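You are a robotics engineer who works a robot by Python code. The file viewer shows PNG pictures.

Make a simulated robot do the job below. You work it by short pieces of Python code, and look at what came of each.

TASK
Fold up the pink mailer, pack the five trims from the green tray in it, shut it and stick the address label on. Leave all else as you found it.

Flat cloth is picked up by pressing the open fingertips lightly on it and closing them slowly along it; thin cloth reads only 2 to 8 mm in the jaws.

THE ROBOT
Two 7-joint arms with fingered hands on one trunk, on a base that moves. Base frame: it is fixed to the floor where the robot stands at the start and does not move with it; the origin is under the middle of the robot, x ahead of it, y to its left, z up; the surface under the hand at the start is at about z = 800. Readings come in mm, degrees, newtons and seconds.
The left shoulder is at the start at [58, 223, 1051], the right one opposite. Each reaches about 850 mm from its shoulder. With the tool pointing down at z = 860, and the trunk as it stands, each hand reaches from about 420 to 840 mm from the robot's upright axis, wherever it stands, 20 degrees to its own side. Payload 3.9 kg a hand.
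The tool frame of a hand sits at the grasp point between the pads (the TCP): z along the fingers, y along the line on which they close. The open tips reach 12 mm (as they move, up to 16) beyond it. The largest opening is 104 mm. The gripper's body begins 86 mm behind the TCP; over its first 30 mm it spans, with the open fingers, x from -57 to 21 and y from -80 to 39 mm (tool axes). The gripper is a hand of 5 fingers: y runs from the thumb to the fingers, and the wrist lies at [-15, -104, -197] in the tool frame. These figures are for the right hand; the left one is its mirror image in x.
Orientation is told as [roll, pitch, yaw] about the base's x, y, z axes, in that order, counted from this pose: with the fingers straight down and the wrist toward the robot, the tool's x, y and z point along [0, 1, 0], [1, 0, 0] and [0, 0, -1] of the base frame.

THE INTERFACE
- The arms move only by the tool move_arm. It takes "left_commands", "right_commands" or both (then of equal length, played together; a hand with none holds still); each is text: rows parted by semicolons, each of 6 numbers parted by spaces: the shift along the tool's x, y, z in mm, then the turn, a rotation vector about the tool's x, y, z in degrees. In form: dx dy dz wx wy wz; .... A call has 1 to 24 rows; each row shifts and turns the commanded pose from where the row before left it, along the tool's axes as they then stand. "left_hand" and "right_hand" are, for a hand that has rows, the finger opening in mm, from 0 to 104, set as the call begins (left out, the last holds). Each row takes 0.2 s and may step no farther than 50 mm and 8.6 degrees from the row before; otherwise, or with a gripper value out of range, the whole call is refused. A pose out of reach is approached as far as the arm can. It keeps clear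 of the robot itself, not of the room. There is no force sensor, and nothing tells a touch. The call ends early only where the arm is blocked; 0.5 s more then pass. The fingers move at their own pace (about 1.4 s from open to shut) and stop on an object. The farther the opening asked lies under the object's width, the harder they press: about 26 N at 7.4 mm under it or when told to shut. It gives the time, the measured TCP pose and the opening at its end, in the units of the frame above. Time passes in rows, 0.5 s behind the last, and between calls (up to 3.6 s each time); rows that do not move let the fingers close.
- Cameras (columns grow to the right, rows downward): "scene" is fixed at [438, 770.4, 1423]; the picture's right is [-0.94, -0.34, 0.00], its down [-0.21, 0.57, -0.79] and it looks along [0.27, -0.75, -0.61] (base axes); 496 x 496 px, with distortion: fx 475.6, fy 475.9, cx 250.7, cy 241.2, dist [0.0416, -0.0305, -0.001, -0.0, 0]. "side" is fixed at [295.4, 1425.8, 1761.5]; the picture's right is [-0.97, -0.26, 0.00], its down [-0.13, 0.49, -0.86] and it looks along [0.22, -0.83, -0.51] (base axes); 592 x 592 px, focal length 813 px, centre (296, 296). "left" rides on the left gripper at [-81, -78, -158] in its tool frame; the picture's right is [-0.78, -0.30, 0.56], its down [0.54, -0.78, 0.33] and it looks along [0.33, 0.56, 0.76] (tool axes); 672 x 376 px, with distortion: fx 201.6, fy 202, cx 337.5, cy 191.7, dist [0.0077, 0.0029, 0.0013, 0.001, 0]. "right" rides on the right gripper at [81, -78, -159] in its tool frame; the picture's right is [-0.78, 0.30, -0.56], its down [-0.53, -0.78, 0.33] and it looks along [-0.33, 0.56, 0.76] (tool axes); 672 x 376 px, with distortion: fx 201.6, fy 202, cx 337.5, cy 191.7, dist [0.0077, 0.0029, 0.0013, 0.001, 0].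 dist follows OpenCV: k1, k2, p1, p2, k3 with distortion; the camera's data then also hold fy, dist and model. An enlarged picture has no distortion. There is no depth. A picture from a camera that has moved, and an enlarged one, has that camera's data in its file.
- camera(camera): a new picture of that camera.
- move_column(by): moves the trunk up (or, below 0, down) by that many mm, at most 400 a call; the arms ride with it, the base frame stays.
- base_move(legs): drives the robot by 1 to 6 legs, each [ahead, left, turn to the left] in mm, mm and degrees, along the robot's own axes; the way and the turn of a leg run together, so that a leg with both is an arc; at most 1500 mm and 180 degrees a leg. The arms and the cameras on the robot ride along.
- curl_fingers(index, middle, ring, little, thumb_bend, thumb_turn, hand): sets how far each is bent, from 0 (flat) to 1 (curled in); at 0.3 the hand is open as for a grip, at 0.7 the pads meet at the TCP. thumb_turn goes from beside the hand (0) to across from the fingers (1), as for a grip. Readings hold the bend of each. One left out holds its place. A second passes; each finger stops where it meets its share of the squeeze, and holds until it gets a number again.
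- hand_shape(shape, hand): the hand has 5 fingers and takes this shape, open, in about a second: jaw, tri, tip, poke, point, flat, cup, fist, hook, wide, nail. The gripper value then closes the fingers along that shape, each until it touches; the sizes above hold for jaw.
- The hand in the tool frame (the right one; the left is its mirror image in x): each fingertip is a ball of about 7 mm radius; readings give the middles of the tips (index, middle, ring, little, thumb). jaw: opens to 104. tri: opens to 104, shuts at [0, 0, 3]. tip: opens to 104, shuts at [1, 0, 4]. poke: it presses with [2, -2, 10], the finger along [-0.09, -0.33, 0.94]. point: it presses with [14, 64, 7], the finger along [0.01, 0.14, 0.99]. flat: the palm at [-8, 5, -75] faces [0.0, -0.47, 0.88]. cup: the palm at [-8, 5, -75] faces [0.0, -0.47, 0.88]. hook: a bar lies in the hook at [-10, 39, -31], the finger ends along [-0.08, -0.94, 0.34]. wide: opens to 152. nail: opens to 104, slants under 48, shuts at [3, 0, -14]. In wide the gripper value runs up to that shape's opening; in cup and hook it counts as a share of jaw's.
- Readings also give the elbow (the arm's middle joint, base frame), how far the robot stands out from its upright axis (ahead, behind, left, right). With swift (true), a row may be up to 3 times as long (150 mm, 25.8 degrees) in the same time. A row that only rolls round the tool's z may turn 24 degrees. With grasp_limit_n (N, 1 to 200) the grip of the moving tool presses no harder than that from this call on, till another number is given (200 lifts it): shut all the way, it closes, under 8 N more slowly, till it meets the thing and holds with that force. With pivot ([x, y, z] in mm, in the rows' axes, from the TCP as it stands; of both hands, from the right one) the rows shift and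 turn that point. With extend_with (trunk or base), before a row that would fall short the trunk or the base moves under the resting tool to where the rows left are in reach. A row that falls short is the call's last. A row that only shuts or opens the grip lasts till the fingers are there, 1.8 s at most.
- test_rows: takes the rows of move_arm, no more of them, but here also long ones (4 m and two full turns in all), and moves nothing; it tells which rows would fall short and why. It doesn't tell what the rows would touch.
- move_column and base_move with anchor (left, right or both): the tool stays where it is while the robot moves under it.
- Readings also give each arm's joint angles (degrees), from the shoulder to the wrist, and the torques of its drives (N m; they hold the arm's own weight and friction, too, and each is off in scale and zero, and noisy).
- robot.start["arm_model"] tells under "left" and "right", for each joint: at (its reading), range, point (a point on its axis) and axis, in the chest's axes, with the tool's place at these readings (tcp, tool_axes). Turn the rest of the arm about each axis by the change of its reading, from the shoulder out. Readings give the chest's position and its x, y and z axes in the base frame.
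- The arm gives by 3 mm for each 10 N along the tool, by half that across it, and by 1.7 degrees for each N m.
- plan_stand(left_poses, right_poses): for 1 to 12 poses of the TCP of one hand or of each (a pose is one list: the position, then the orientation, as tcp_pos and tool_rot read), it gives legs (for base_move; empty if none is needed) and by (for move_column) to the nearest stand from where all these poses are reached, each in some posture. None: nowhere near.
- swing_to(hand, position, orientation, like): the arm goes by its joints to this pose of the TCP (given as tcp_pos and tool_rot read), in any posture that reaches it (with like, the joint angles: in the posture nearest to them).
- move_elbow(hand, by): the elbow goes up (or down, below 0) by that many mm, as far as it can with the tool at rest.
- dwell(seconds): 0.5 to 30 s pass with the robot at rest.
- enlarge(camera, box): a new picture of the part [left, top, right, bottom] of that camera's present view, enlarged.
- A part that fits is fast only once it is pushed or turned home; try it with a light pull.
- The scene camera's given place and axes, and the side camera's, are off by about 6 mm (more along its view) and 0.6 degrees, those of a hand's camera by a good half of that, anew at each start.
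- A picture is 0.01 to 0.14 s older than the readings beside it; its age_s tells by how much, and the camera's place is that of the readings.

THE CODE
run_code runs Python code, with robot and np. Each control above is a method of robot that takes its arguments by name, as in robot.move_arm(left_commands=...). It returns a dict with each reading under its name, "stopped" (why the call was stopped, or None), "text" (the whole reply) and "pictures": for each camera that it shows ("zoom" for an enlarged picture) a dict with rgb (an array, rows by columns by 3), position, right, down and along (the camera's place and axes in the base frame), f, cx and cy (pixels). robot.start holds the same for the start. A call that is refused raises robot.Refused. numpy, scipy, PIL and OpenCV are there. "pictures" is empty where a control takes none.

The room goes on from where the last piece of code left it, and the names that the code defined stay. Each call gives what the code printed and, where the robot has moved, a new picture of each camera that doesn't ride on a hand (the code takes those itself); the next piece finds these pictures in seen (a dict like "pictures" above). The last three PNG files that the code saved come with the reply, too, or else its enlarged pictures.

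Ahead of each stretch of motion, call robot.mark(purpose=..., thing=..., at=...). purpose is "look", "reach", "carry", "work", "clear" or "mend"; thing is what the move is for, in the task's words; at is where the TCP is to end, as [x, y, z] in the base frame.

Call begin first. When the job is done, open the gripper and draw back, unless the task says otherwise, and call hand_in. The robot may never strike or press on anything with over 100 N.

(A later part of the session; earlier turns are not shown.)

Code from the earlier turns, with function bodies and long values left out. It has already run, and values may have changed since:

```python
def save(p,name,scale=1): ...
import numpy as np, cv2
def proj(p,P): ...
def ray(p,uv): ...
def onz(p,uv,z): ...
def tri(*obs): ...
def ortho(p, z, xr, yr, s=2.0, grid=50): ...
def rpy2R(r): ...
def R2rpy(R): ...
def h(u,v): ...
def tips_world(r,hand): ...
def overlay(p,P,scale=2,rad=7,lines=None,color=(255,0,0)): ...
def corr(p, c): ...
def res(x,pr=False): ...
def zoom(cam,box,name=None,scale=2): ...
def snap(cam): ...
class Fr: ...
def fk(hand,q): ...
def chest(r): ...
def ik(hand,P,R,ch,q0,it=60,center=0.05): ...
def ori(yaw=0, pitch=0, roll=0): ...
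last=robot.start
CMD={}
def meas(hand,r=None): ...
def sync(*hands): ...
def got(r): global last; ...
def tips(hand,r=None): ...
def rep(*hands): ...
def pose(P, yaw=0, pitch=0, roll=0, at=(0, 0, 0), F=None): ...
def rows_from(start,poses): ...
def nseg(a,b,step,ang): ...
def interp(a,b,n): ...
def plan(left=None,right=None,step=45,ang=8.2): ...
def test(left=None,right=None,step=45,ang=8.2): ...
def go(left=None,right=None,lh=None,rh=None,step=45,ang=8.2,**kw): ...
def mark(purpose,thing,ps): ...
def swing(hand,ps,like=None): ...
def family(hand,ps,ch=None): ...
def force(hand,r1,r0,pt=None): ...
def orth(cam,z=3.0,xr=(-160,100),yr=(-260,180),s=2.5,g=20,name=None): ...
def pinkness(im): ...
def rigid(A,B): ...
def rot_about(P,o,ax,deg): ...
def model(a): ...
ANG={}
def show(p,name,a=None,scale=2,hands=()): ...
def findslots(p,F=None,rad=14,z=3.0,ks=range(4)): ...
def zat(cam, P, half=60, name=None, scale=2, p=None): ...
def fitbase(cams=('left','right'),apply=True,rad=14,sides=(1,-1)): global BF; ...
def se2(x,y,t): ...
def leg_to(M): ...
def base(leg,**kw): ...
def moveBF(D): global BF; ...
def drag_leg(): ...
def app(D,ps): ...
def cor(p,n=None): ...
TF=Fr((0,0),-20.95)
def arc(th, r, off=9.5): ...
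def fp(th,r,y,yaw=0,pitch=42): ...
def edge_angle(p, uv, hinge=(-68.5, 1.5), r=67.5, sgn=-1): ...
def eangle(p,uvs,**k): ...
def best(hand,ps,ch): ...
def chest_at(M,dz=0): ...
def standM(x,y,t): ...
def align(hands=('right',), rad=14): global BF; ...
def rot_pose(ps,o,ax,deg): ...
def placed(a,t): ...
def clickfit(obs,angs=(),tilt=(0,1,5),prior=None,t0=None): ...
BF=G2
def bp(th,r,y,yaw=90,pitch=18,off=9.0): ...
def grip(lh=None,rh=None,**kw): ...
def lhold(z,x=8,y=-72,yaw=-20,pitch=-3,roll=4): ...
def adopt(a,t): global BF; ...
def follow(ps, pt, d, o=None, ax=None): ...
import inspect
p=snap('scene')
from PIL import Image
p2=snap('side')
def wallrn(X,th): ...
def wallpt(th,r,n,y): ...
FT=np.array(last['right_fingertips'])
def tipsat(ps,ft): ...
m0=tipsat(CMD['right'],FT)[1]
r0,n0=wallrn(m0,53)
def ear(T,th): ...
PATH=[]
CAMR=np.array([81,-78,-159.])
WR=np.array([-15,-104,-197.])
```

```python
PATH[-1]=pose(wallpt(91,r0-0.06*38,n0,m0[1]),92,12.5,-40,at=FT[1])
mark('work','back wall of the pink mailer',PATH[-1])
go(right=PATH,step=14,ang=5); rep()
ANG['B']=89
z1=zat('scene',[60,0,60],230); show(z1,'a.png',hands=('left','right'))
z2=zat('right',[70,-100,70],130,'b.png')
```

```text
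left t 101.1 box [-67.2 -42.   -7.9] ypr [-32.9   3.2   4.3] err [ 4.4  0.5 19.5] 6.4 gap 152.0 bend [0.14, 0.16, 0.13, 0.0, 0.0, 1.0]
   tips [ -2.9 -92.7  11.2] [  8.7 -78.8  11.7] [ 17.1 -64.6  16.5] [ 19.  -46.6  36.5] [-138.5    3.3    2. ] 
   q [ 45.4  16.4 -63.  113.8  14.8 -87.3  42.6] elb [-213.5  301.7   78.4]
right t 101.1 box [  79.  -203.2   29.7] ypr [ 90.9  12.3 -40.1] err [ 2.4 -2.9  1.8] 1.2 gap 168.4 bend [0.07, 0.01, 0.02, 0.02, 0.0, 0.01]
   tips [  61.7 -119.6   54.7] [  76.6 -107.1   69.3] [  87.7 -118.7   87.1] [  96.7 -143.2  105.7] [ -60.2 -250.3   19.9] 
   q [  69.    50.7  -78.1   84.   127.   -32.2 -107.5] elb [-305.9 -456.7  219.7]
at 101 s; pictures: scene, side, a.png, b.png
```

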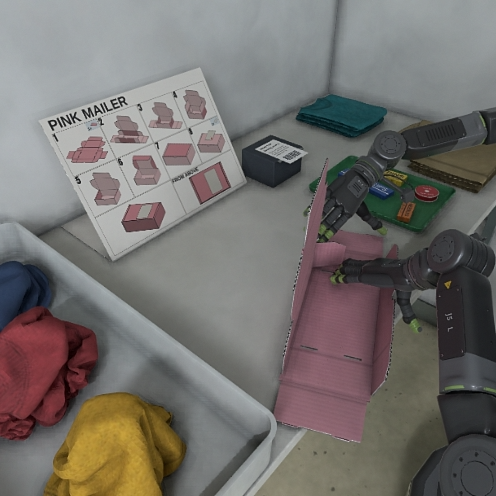

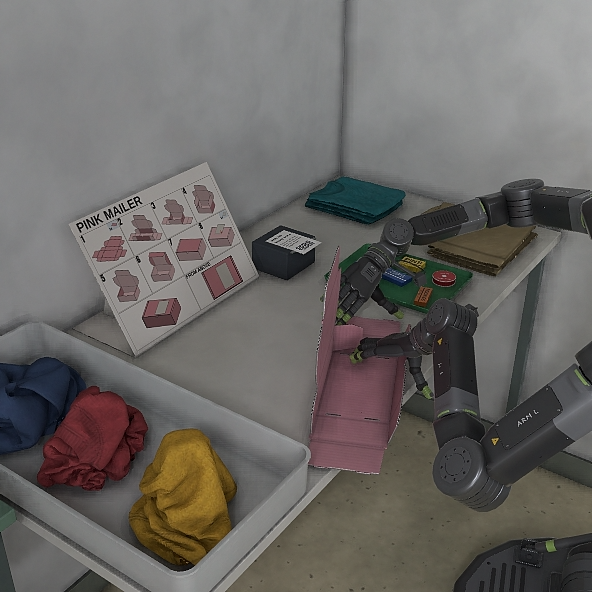

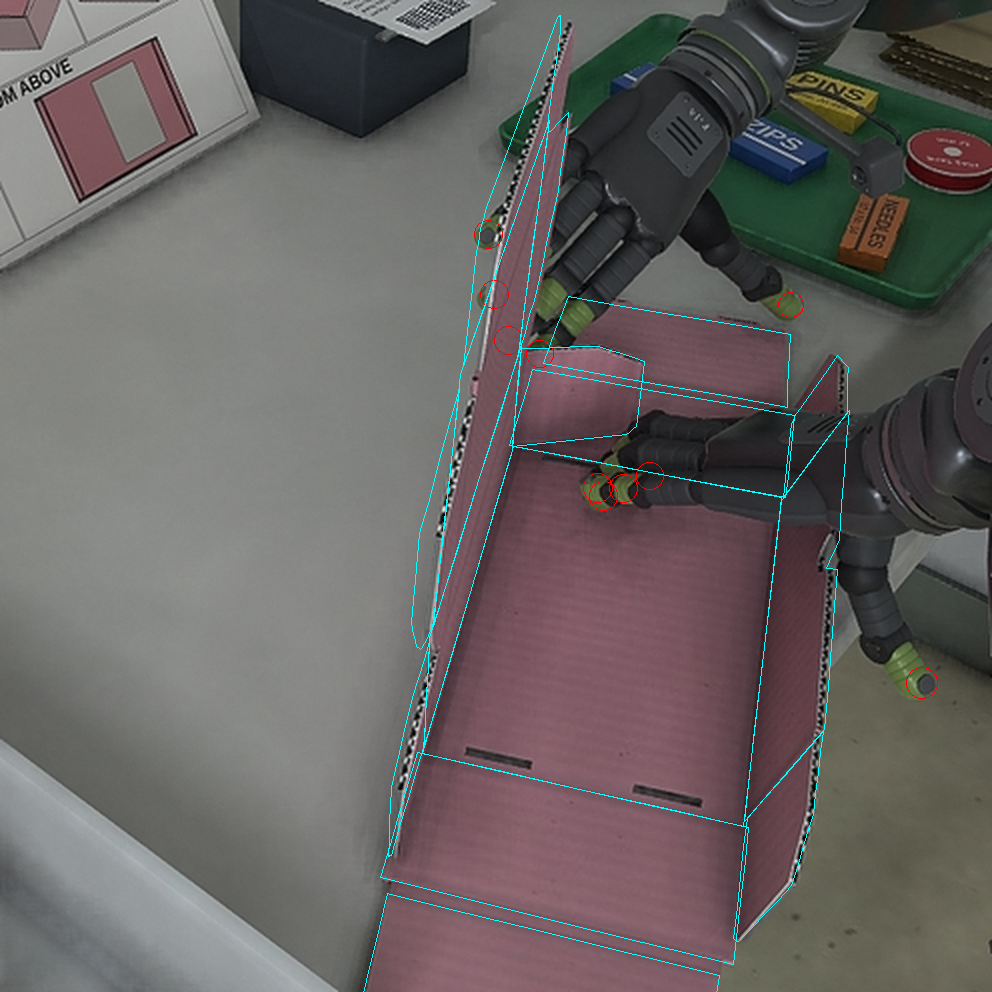

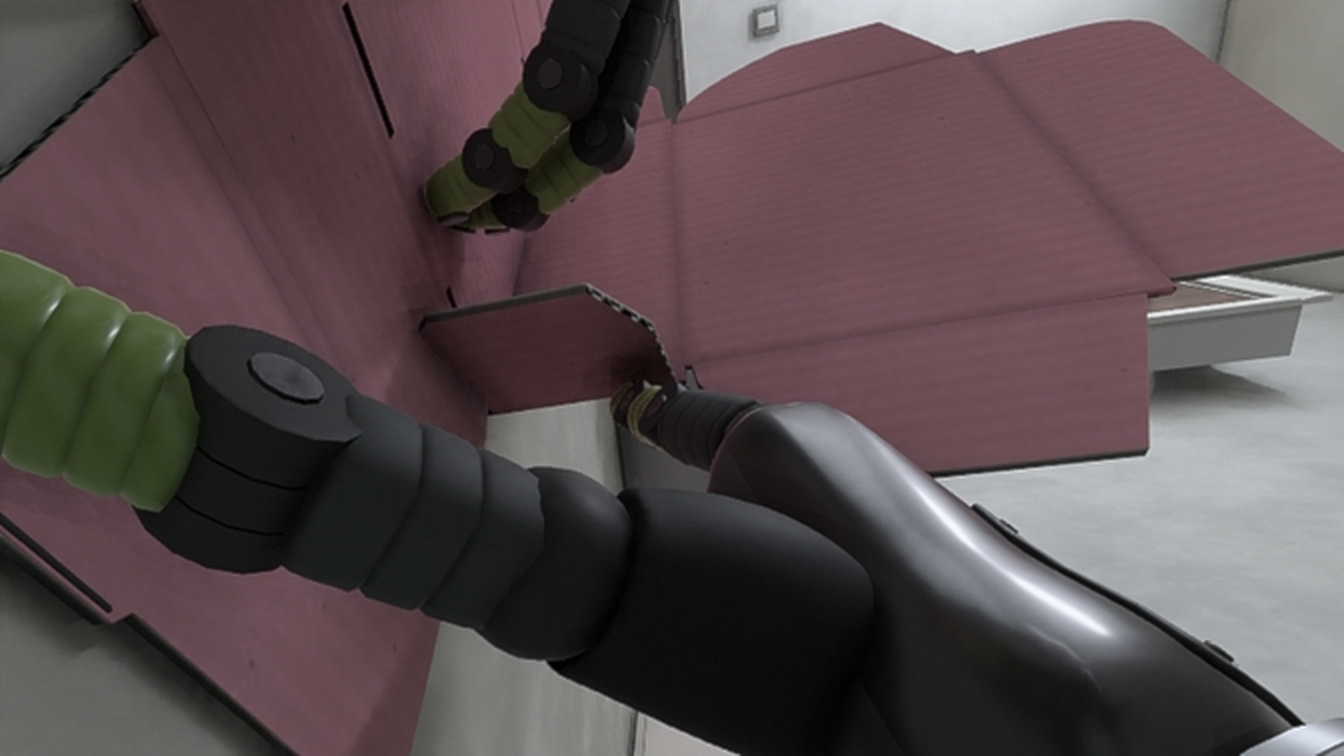

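```python
FT=np.array(last['right_fingertips'])
def onwall(th,r,y,yaw,pit,rol,n=7.0):
    # middle tip at (r,y); the nearest of the three long fingers' tips lies n off the wall's mid plane
    ps=pose(wallpt(th,r,n,y),yaw,pit,rol,at=FT[1]); T=tipsat(ps,FT); rr,nn=wallrn(T[:3],th)
    return pose(wallpt(th,r,2*n-nn.min(),y),yaw,pit,rol,at=FT[1])
def info(ps,th):
    T=tipsat(ps,FT); rr,nn=wallrn(T[:4],th); b=best('right',ps,chest(last))
    print(th,'r',rr.round(),'n',nn.round(),'y',T[:4,1].round(),'thumb',T[4].round(),'cam',tipsat(ps,CAMR[None])[0].round(),b[1:4])
print(tipsat(CMD['right'],FT)[1],wallrn(tipsat(CMD['right'],FT)[1],91))
for th,yaw,pit,rol in [(62,110,8,-38),(60,110,6,-38),(58,108,5,-38),(65,115,8,-38),(55,105,3,-38)]:
    info(pose(wallpt(th,68,5,-104),yaw,pit,rol,at=FT[1]),th)
```

```text
[  72.3 -104.4   67.8] (np.float64(66.27191181019533), np.float64(4.980878657538641))
62 r [ 52.  68.  91. 117.] n [ 2.  5.  9. 15.] y [-122. -104. -110. -128.] thumb [  23. -288.   26.] cam [  17. -335.   91.] (array([  69.,   26.,  -53.,   42.,  113.,  -73., -128.]), np.float64(0.0), 40)
60 r [ 52.  68.  91. 118.] n [ 3.  5.  8. 12.] y [-122. -104. -109. -127.] thumb [  26. -289.   29.] cam [  19. -333.   96.] (array([  70.,   26.,  -54.,   43.,  112.,  -72., -127.]), np.float64(0.0), 41)
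58 r [ 52.  68.  91. 118.] n [3. 5. 7. 9.] y [-122. -104. -109. -127.] thumb [  21. -287.   31.] cam [  12. -330.   98.] (array([  69.,   28.,  -55.,   48.,  111.,  -69., -124.]), np.float64(0.0), 46)
65 r [ 53.  68.  91. 117.] n [ 3.  5. 11. 19.] y [-123. -104. -109. -125.] thumb [  37. -295.   27.] cam [  34. -341.   93.] (array([  73.,   20.,  -52.,   29.,  112.,  -81., -136.]), np.float64(0.0), 27)
55 r [ 52.  68.  91. 118.] n [3. 5. 5. 4.] y [-122. -104. -109. -128.] thumb [  15. -283.   34.] cam [   3. -323.  102.] (array([  69.,   31.,  -58.,   54.,  110.,  -64., -118.]), np.float64(0.0), 51)
at 101 s; pictures: none, as the robot has not moved
```

```python
mark('work','back wall of the pink mailer',CMD['right'])
got(robot.curl_fingers(hand='right',index=0.33)); rep('right')
FT=np.array(last['right_fingertips']); print(FT)
z2=zat('right',[70,-100,70],130,'b.png')
z1=zat('scene',[60,-110,60],90); show(z1,'a.png',hands=('right',))
S1=[pose(wallpt(90,r,5.5,y),yaw,12,-40,at=FT[1]) for r,y,yaw in [(70,-103,100),(90,-98,106),(122,-88,106)]]
for s in S1: info(s,90)
test(right=S1)
```

```text
right t 102.2 box [  76.4 -200.8   28.4] ypr [ 91.3  12.5 -40.1] err [-0.1 -0.5  0.5] 0.7 gap 163.3 bend [0.18, 0.02, 0.02, 0.02, 0.0, 0.01]
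   tips [  65.4 -127.7   43. ] [  72.9 -105.1   68.1] [  84.4 -115.1   85.2] [  93.7 -140.9  104.7] [ -62.4 -248.9   18.4] 
   q [  68.7   50.6  -77.7   83.9  127.5  -32.8 -108.2] elb [-307.8 -455.   220.6]
[[  8.3  74.8  -4.8]
 [-10.6 102.1 -14.7]
 [-31.3  95.8 -21.9]
 [-53.9  74.6 -35.1]
 [107.  -46.  -90.1]]
90 r [ 45.  70.  87. 107.] n [ 1.  6. 18. 31.] y [-127. -103. -111. -135.] thumb [ -38. -266.   23.] cam [ -54. -315.   85.] (array([  48.,   32.,  -30.,   72.,   96.,  -67., -108.]), np.float64(0.0), 48)
90 r [ 65.  90. 107. 127.] n [ 4.  5. 19. 35.] y [-122.  -98. -105. -127.] thumb [ -20. -272.   43.] cam [ -31. -323.  105.] (array([  62.,   37.,  -52.,   65.,  116.,  -64., -116.]), np.float64(0.0), 48)
90 r [ 97. 122. 139. 159.] n [ 4.  6. 19. 35.] y [-112.  -88.  -95. -117.] thumb [ -20. -262.   75.] cam [ -31. -313.  137.] (array([  65.,   38.,  -53.,   69.,  116.,  -63., -111.]), np.float64(0.0), 48)
every row is in reach
right fingertips at the last pose, as now bent (base frame): [[575.0, 37.0, 898.0], [575.0, 61.0, 922.0], [589.0, 55.0, 940.0], [605.0, 34.0, 959.0], [491.0, -119.0, 874.0]]
at 102 s; pictures: scene, side, b.png, a.png
```

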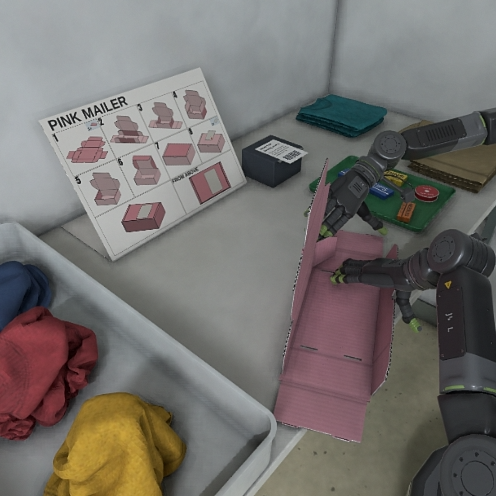

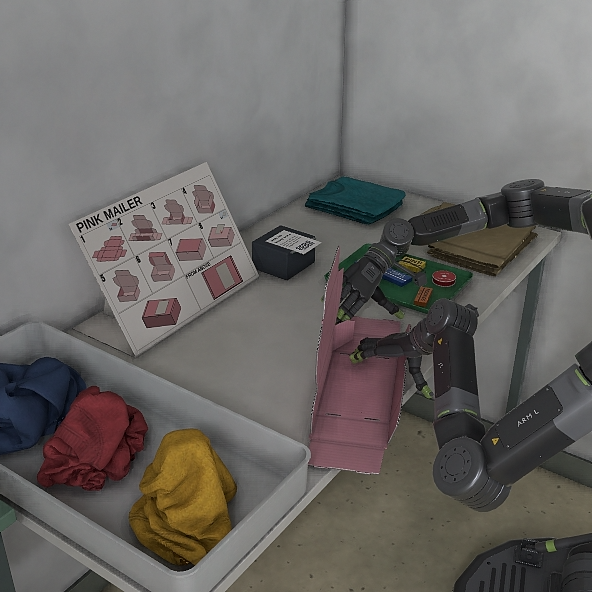

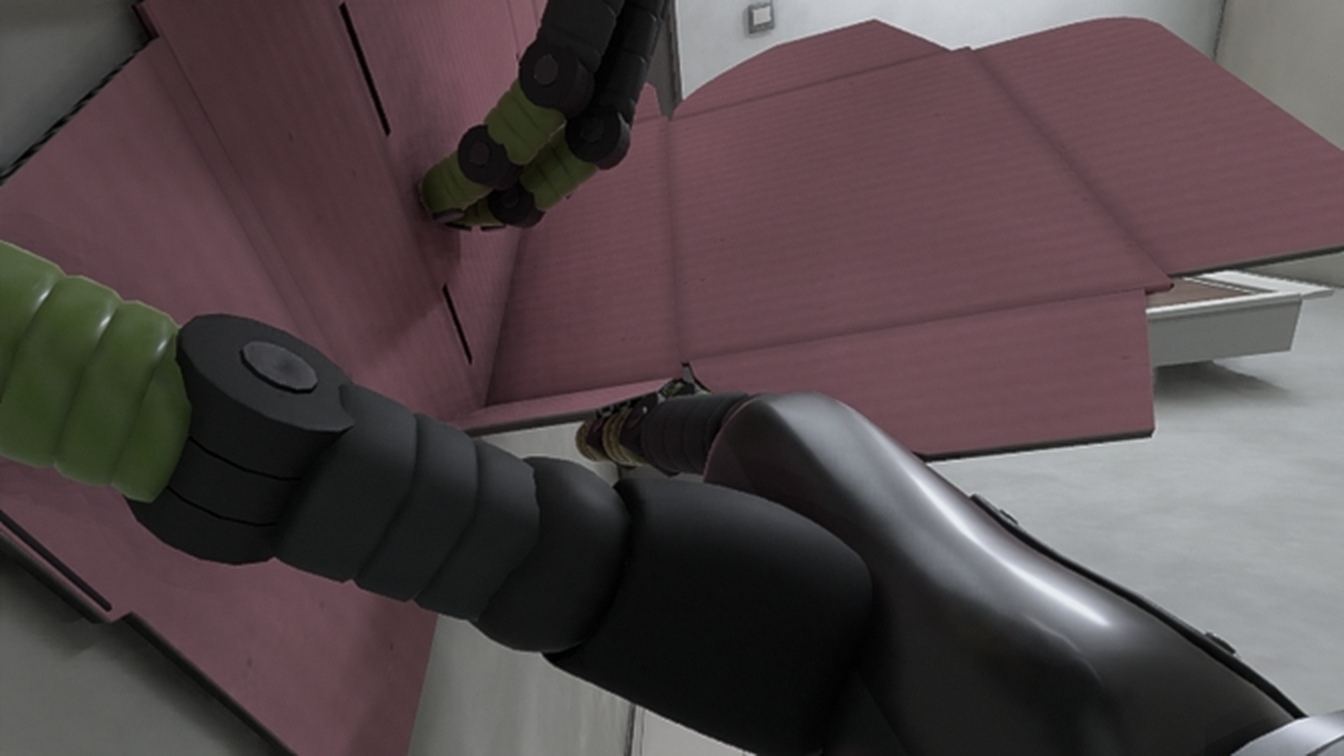

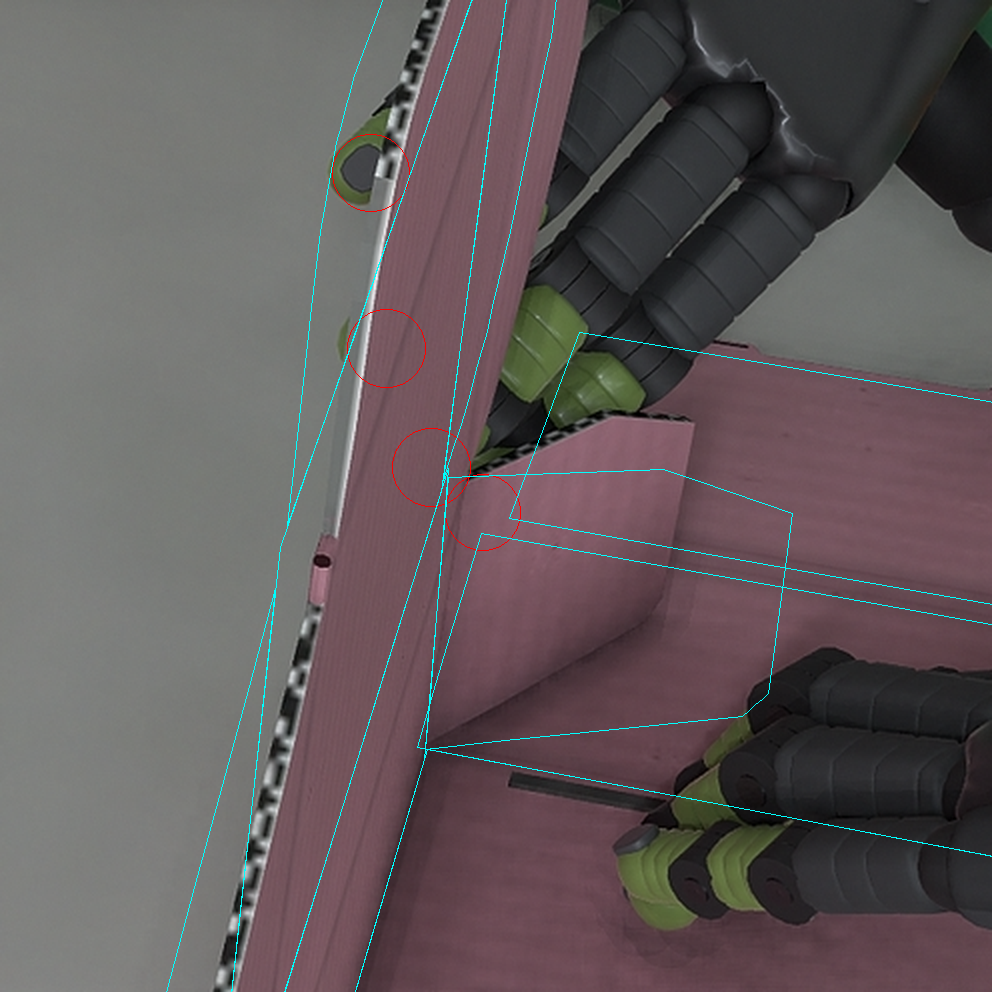

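```python
FD=np.array([0,0.88,0.47]); MCP=np.array([[12,20,-66],[-9,23,-64],[-29,20,-66],[-47,12,-70.]])
def info(ps,th):
    T=tipsat(ps,FT); rr,nn=wallrn(T[:4],th); b=best('right',ps,chest(last)); K=tipsat(ps,MCP); kr,kn=wallrn(K,th)
    print(th,'r',rr.round(),'n',nn.round(),'y',T[:4,1].round(),'| MCP r',kr[:2].round(),'n',kn[:2].round(),'y',K[:2,1].round(),'thumb',T[4].round(),'cam',tipsat(ps,CAMR[None])[0].round(),b[1:4])
info(meas('right'),91)
z1=zat('scene',[60,-150,80],110); overlay(z1,np.vstack([meas('right')[0]+MCP@meas('right')[1].T,tips('right')]),2).save('a.png')
S1=[pose(wallpt(91,r,5,y),yaw,12,-40,at=FT[1]) for r,y,yaw in [(70,-103,108),(80,-100,119),(122,-88,119)]]
for s in S1: info(s,91)
test(right=S1)
```

```text
91 r [ 42.  67.  83. 103.] n [-2.  6. 17. 27.] y [-128. -105. -115. -141.] | MCP r [74. 86.] n [-43. -25.] y [-192. -191.] thumb [ -62. -249.   18.] cam [ -86. -296.   79.] (array([ 42.,  36., -31.,  84.,  92., -57., -96.]), np.float64(0.0), 58)
91 r [ 45.  70.  87. 106.] n [ 4.  5. 19. 36.] y [-127. -103. -109. -131.] | MCP r [78. 90.] n [-16.   0.] y [-200. -194.] thumb [ -16. -280.   23.] cam [ -25. -331.   85.] (array([  61.,   34.,  -50.,   60.,  115.,  -67., -121.]), np.float64(0.0), 48)
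91 r [ 55.  80.  97. 116.] n [ 8.  5. 20. 41.] y [-124. -100. -103. -122.] | MCP r [87. 99.] n [ 3. 18.] y [-199. -190.] thumb [  19. -291.   33.] cam [  20. -342.   95.] (array([  70.,   24.,  -50.,   38.,  115.,  -83., -134.]), np.float64(0.0), 32)
91 r [ 97. 122. 139. 158.] n [ 8.  5. 20. 41.] y [-112.  -88.  -91. -110.] | MCP r [129. 141.] n [ 3. 18.] y [-187. -178.] thumb [  19. -279.   75.] cam [  19. -330.  137.] (array([  72.,   26.,  -50.,   46.,  116.,  -82., -126.]), np.float64(0.0), 33)
every row is in reach
right fingertips at the last pose, as now bent (base frame): [[577.0, 37.0, 898.0], [573.0, 61.0, 922.0], [587.0, 58.0, 940.0], [608.0, 41.0, 959.0], [530.0, -133.0, 874.0]]
at 102 s; pictures: scene, side, a.png
```

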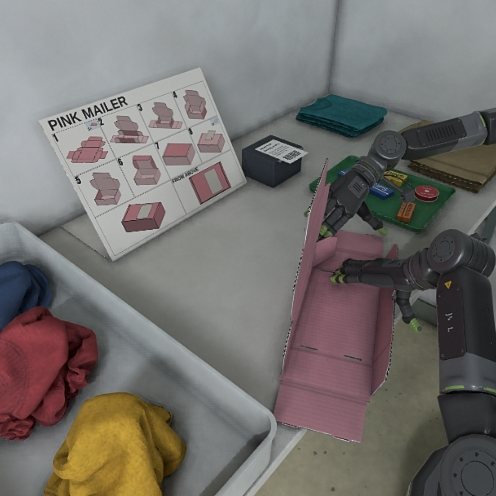

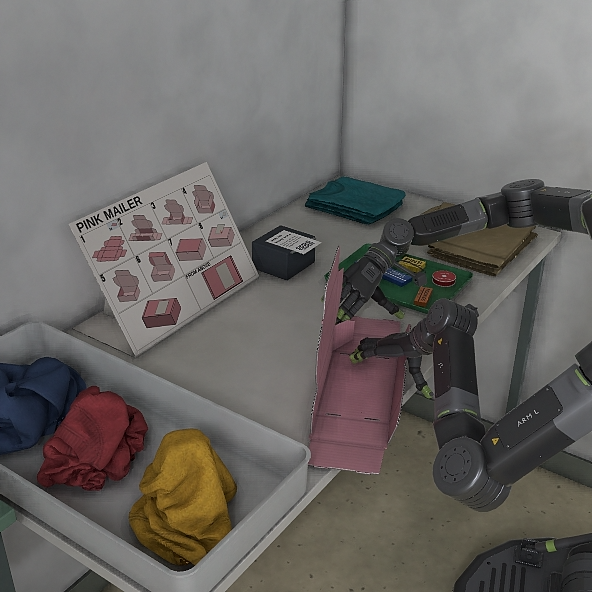

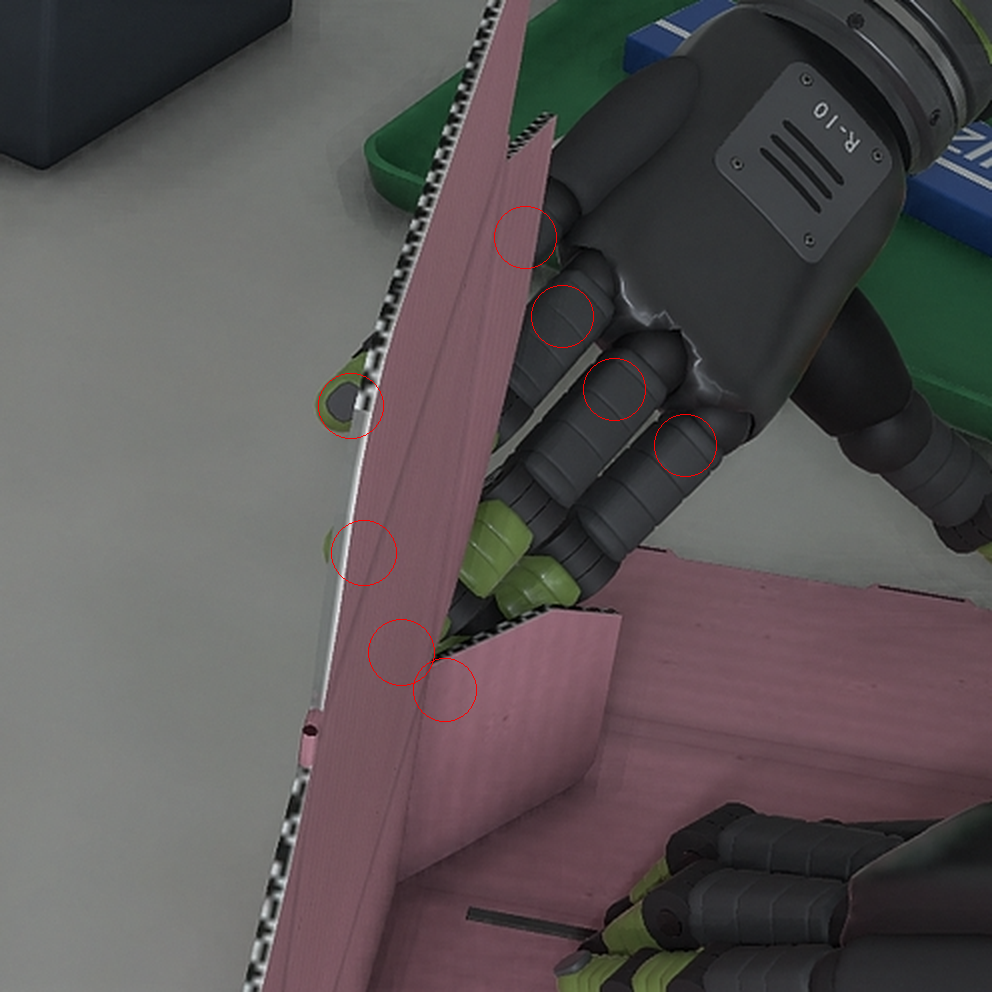

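```python
mark('work','back wall and lid of the pink mailer',S1[-1])
go(right=S1,step=16,ang=7); rep()
ANG.update(B=90,lid=5,dR=0,eBR=22)
z1=zat('scene',[60,0,70],230); show(z1,'a.png',hands=('left','right'))
z2=zat('right',[70,-100,90],170,'b.png')
```

```text
left t 105.0 box [-67.2 -41.9  -7.8] ypr [-33.    3.2   4.3] err [ 4.4  0.6 19.6] 6.4 gap 152.0 bend [0.14, 0.16, 0.13, 0.0, 0.0, 1.0]
   tips [ -3.  -92.7  11.3] [  8.6 -78.9  11.8] [ 17.  -64.7  16.6] [ 19.  -46.7  36.6] [-138.1    3.     2.5] 
   q [ 45.5  16.4 -63.  113.7  15.  -87.3  42.5] elb [-209.9  301.2   79.4]
right t 105.0 box [ 119.4 -172.1   84.4] ypr [118.7  12.2 -39.9] err [ 0.3 -0.6 -0.3] 0.4 gap 156.0 bend [0.33, 0.0, 0.02, 0.02, 0.0, 0.01]
   tips [  90.3 -124.3   89.2] [ 70.1 -87.8 127.2] [ 87.  -92.  140.7] [ 107.2 -110.5  160.3] [  18.3 -278.7   75.2] 
   q [  78.8   29.9  -71.8   46.5  134.6  -75.2 -130.4] elb [-219.9 -370.9  239.7]
at 105 s; pictures: scene, side, a.png, b.png
```

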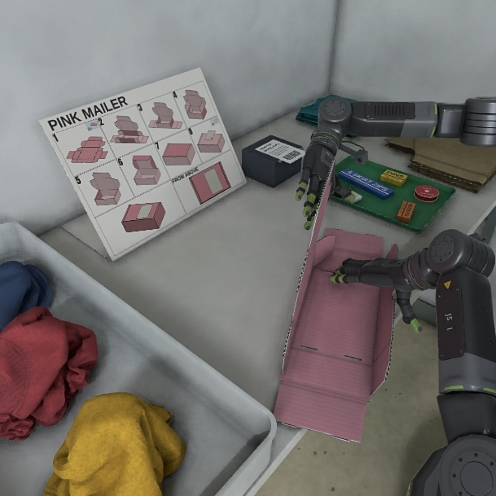

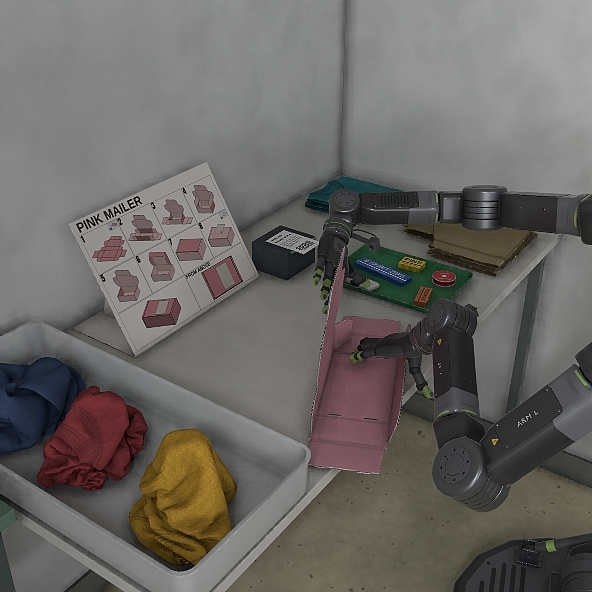

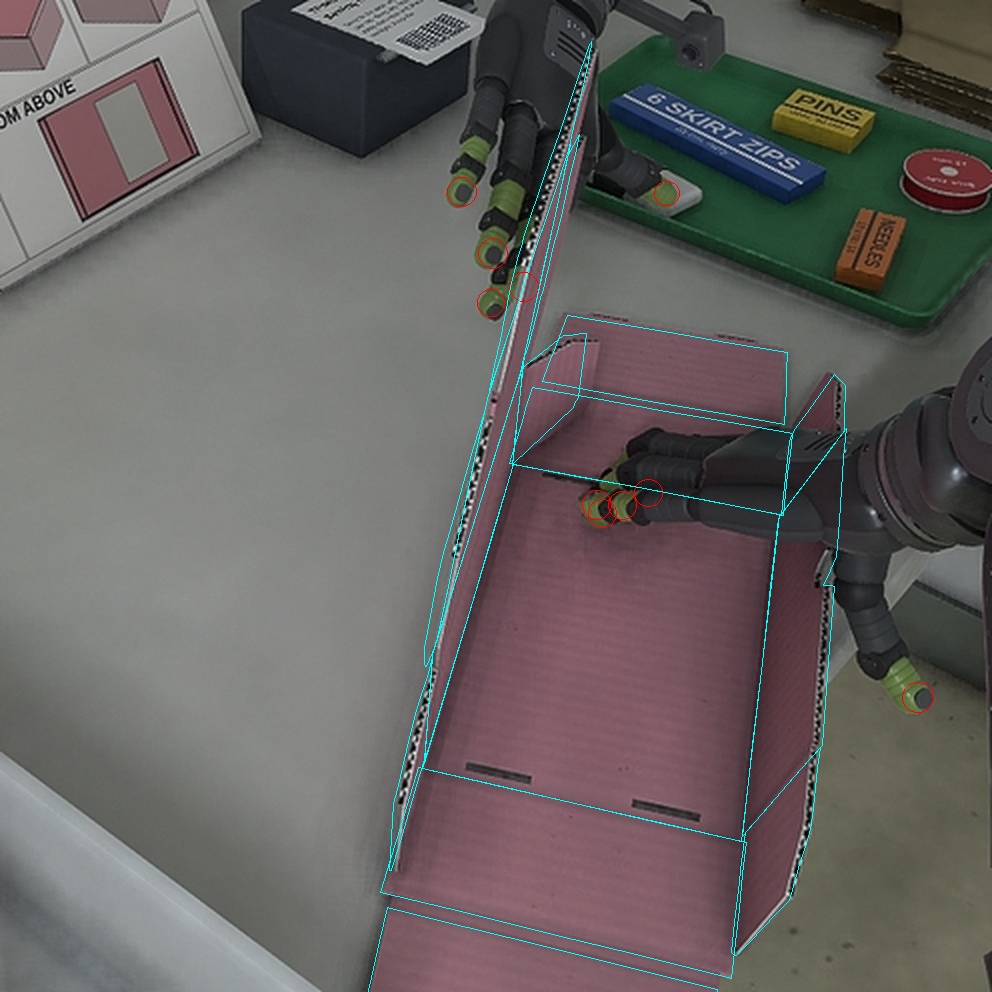

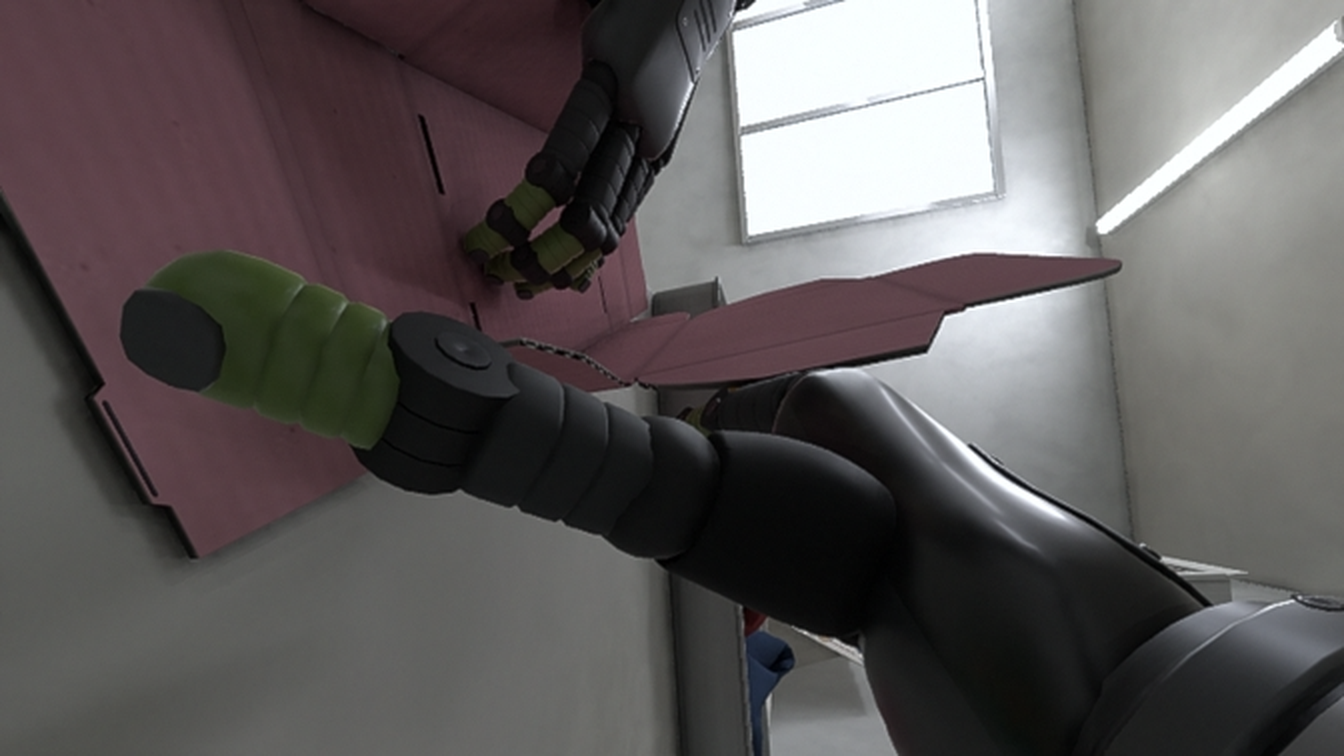

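```python
mark('work','back wall of the pink mailer',CMD['right'])
got(robot.curl_fingers(hand='right',index=0.0))
FT=np.array(last['right_fingertips']); print(FT)
S2=[onwall(th,r,y,yaw,pit,rol,n=5) for th,r,y,yaw,pit,rol in [(96,124,-87,113,12,-27),(103,121,-86,107,12,-12),(112,118,-85,101,12,3)]]
for s,th in zip(S2,(96,103,112)): info(s,th)
mark('work','back wall of the pink mailer',S2[-1])
go(right=S2,step=20,ang=6); rep()
ANG.update(B=105,lid=12,dR=5,eBR=20)
z1=zat('scene',[40,0,70],230); show(z1,'a.png',hands=('left','right'))
z2=zat('right',[50,-120,50],170,'b.png')
z3=zat('left',[50,-100,30],170,'c.png')
```

```text
[[  8.7  83.5 -13.5]
 [-10.2 106.  -18.6]
 [-31.3  95.8 -21.9]
 [-53.9  74.6 -35.1]
 [107.  -46.  -90.1]]
96 r [107. 124. 132. 147.] n [ 5. 13. 34. 59.] y [-110.  -87.  -92. -110.] | MCP r [138. 144.] n [12. 30.] y [-187. -178.] thumb [   1. -279.  105.] cam [  12. -325.  170.] (array([  75.,   25.,  -54.,   44.,  113.,  -86., -114.]), np.float64(0.0), 29)
103 r [110. 121. 121. 128.] n [ 5. 19. 42. 69.] y [-110.  -86.  -91. -109.] | MCP r [144. 143.] n [21. 40.] y [-184. -176.] thumb [ -18. -275.  137.] cam [   6. -316.  201.] (array([  78.,   24.,  -58.,   42.,  111.,  -92., -101.]), np.float64(0.0), 23)
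112 r [115. 118. 109. 106.] n [ 5. 22. 43. 71.] y [-109.  -85.  -91. -110.] | MCP r [146. 136.] n [32. 49.] y [-181. -174.] thumb [ -35. -268.  163.] cam [   3. -307.  223.] (array([ 79.,  22., -60.,  39., 112., -98., -89.]), np.float64(0.0), 17)
left t 108.7 box [-67.2 -42.3  -7.9] ypr [-33.2   3.3   4.3] err [ 4.5  0.2 19.5] 6.4 gap 152.0 bend [0.14, 0.16, 0.13, 0.0, 0.0, 1.0]
   tips [ -3.1 -93.3  11.3] [  7.1 -78.2  11.4] [ 17.  -65.4  16.7] [ 19.  -47.3  36.6] [-137.9    2.8    2.3] 
   q [ 45.6  16.4 -63.  113.8  15.  -87.2  42.4] elb [-209.9  301.2   79.4]
right t 108.7 box [  53.2 -185.5   80.3] ypr [100.3  12.2   3.2] err [ 0.5 -0.3  0.9] 0.7 gap 169.4 bend [0.0, 0.0, 0.02, 0.02, 0.0, 0.01]
   tips [ 23.5 -95.5 136. ] [ 46.5 -85.3 120.3] [ 69.2 -91.8 120.2] [  96.3 -110.5  127.4] [ -35.3 -267.9  164.3] 
   q [ 87.2  25.3 -85.2  40.7 133.2 -90.6 -92.3] elb [-194.1 -349.9  272.1]
at 110 s; pictures: scene, side, a.png, b.png, c.png
```

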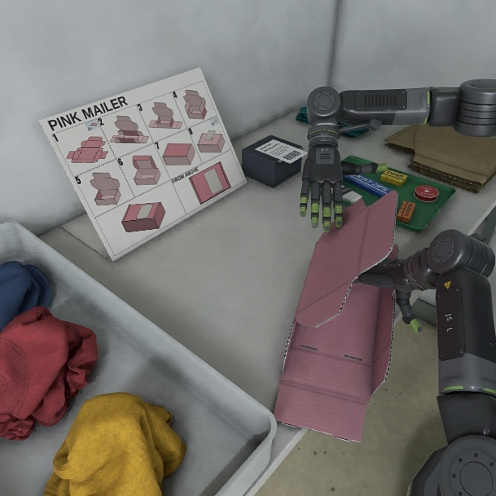

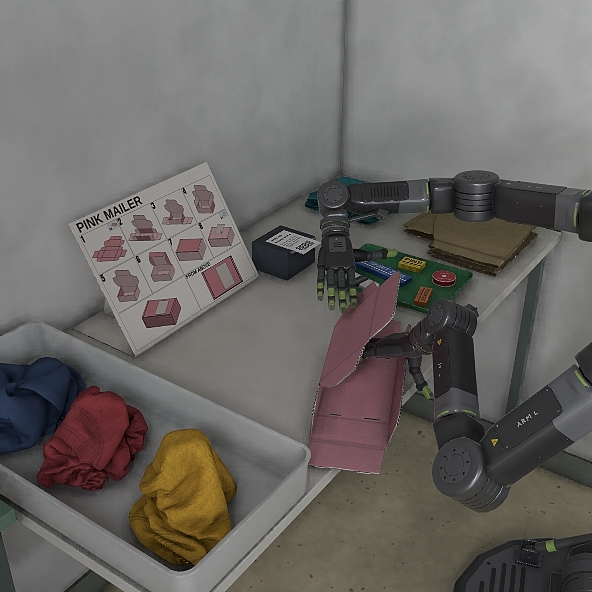

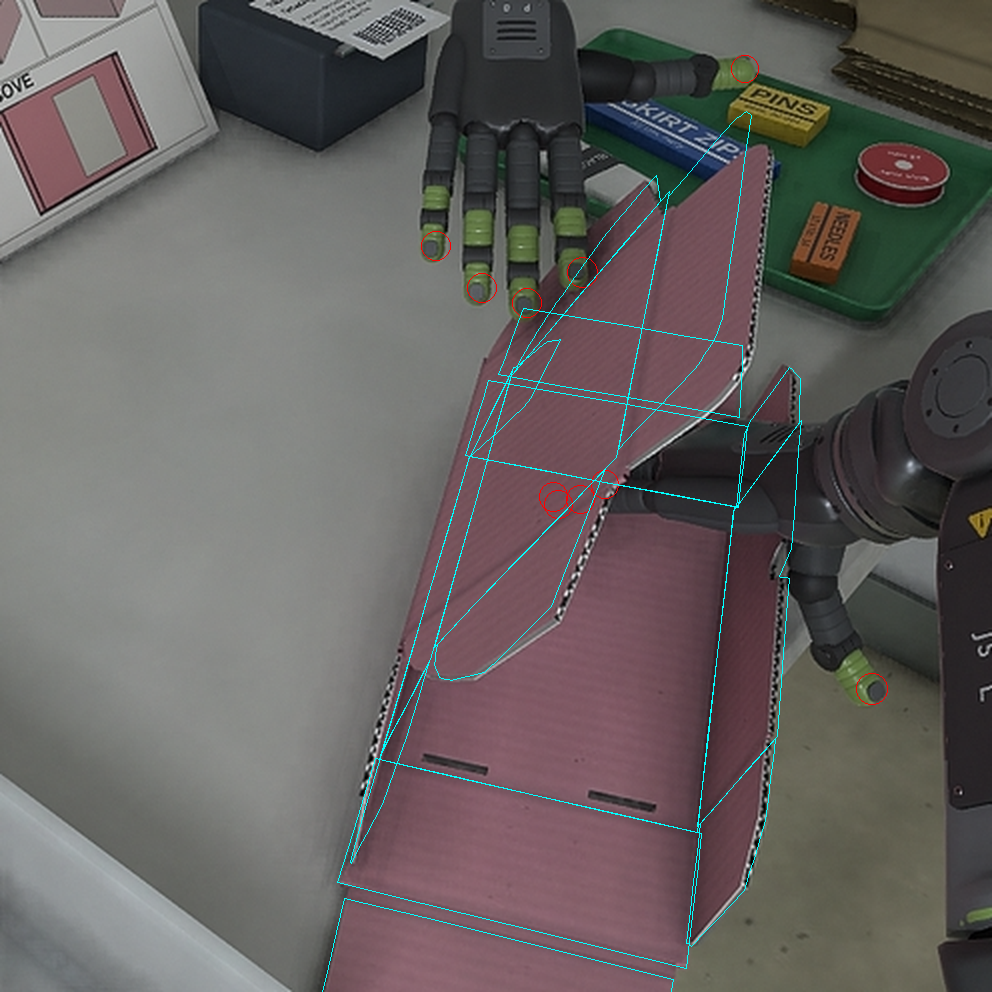

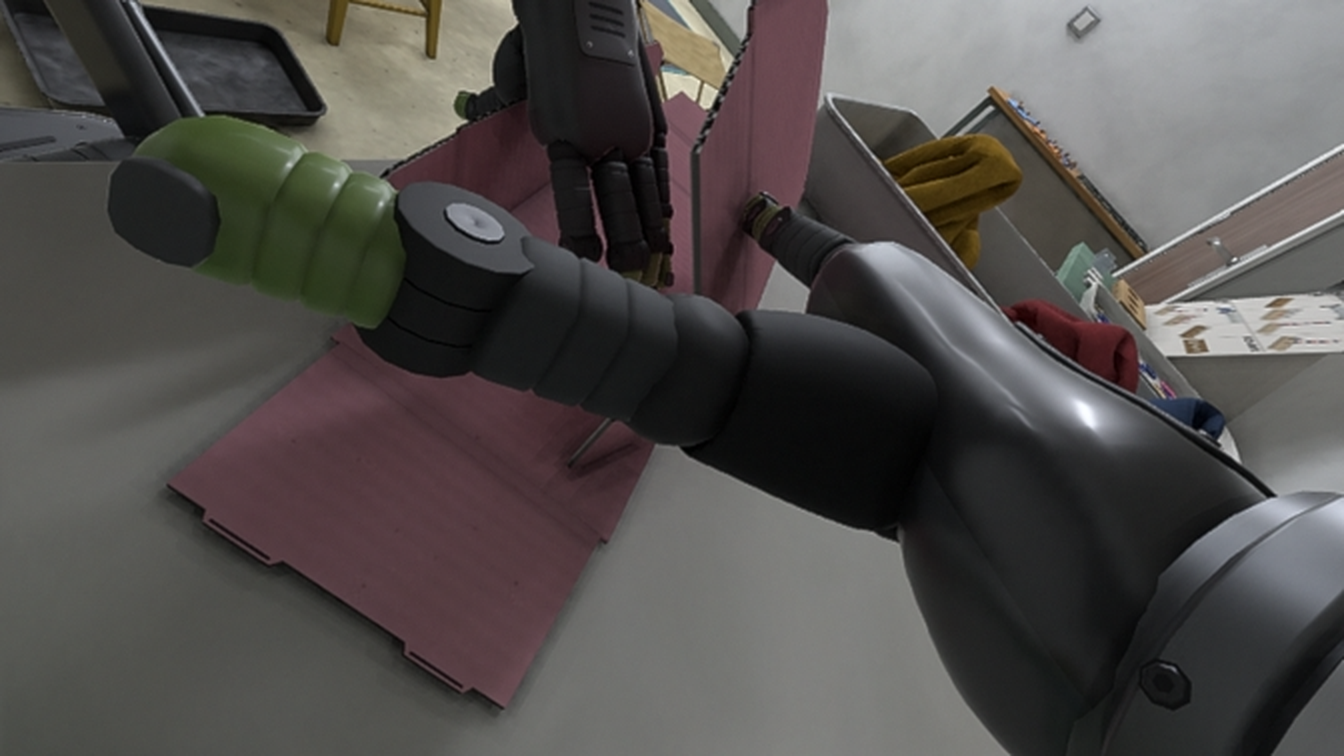

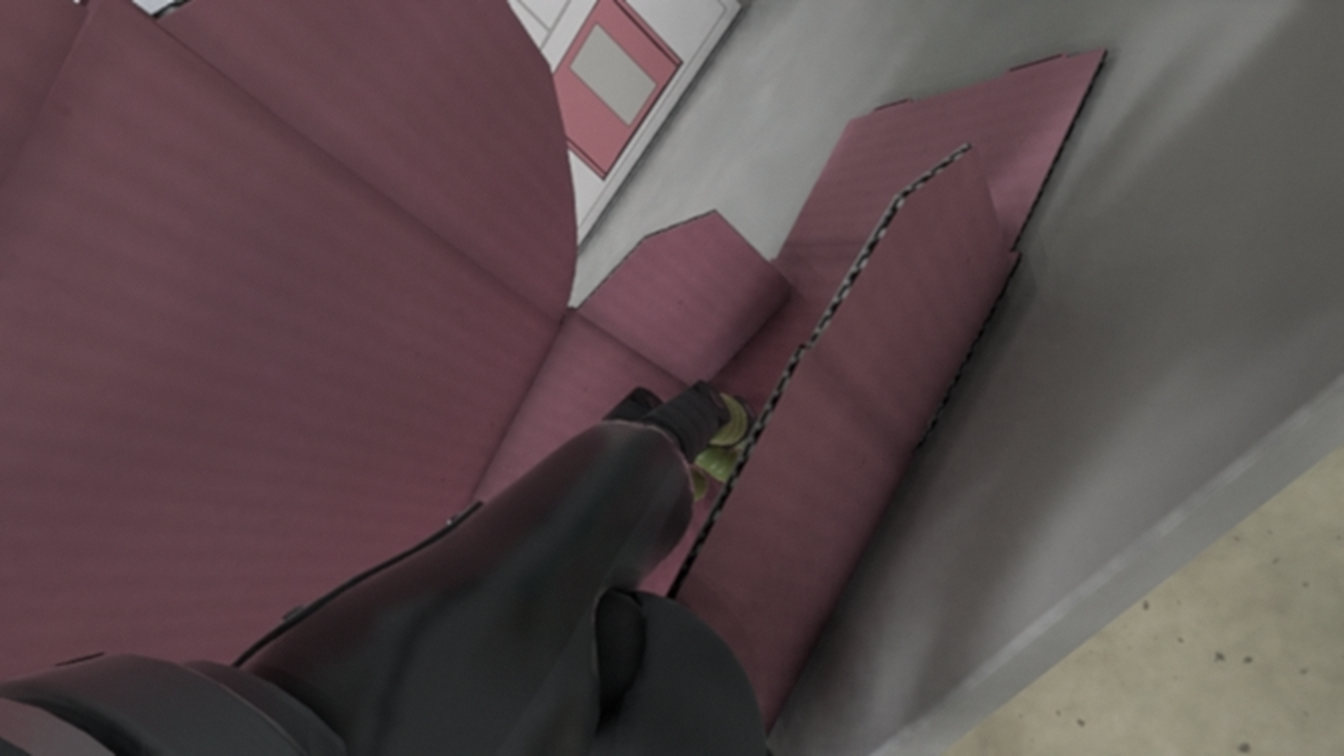

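```python
FT=np.array(last['right_fingertips']); print(FT)
obs=[(z1,486,360,'B',1),(z1,403,645,'B',2),(z1,353,862,'eBL',1),(z1,558,622,'dL',5),(z1,613,490,'dL',6),(z1,652,180,'dR',5),(z3,572,308,'B',1),(z3,716,211,'eBR',3),(z3,642,239,'eBR',4),(z3,790,288,'eBR',2),(z1,746,378,'T',4),(z1,772,165,'T',3)]
a,t=clickfit(obs,angs=('B','lid','T','eBR','dR','dL'),tilt=())
ANG.update(a); show(z1,'a.png',hands=('left','right')); show(z3,'b.png')
z=zat('right',[45,-160,10],40,'c.png')
```

```text
[[ 15.1 103.5 -33.8]
 [-10.2 106.  -18.6]
 [-31.3  95.8 -21.9]
 [-53.9  74.6 -35.1]
 [107.  -46.  -90.1]]
pose [0. 0. 0. 0. 0. 0.] {'B': 92.4, 'lid': 34.6, 'T': -0.2, 'eBR': 29.2, 'dR': 1.0, 'dL': 1.9} resid [0.9 3.  1.8 1.5 0.2 2.5 0.9 0.5 1.3 1.6 7.4 5.9]
at 110 s; pictures: a.png, b.png, c.png
```

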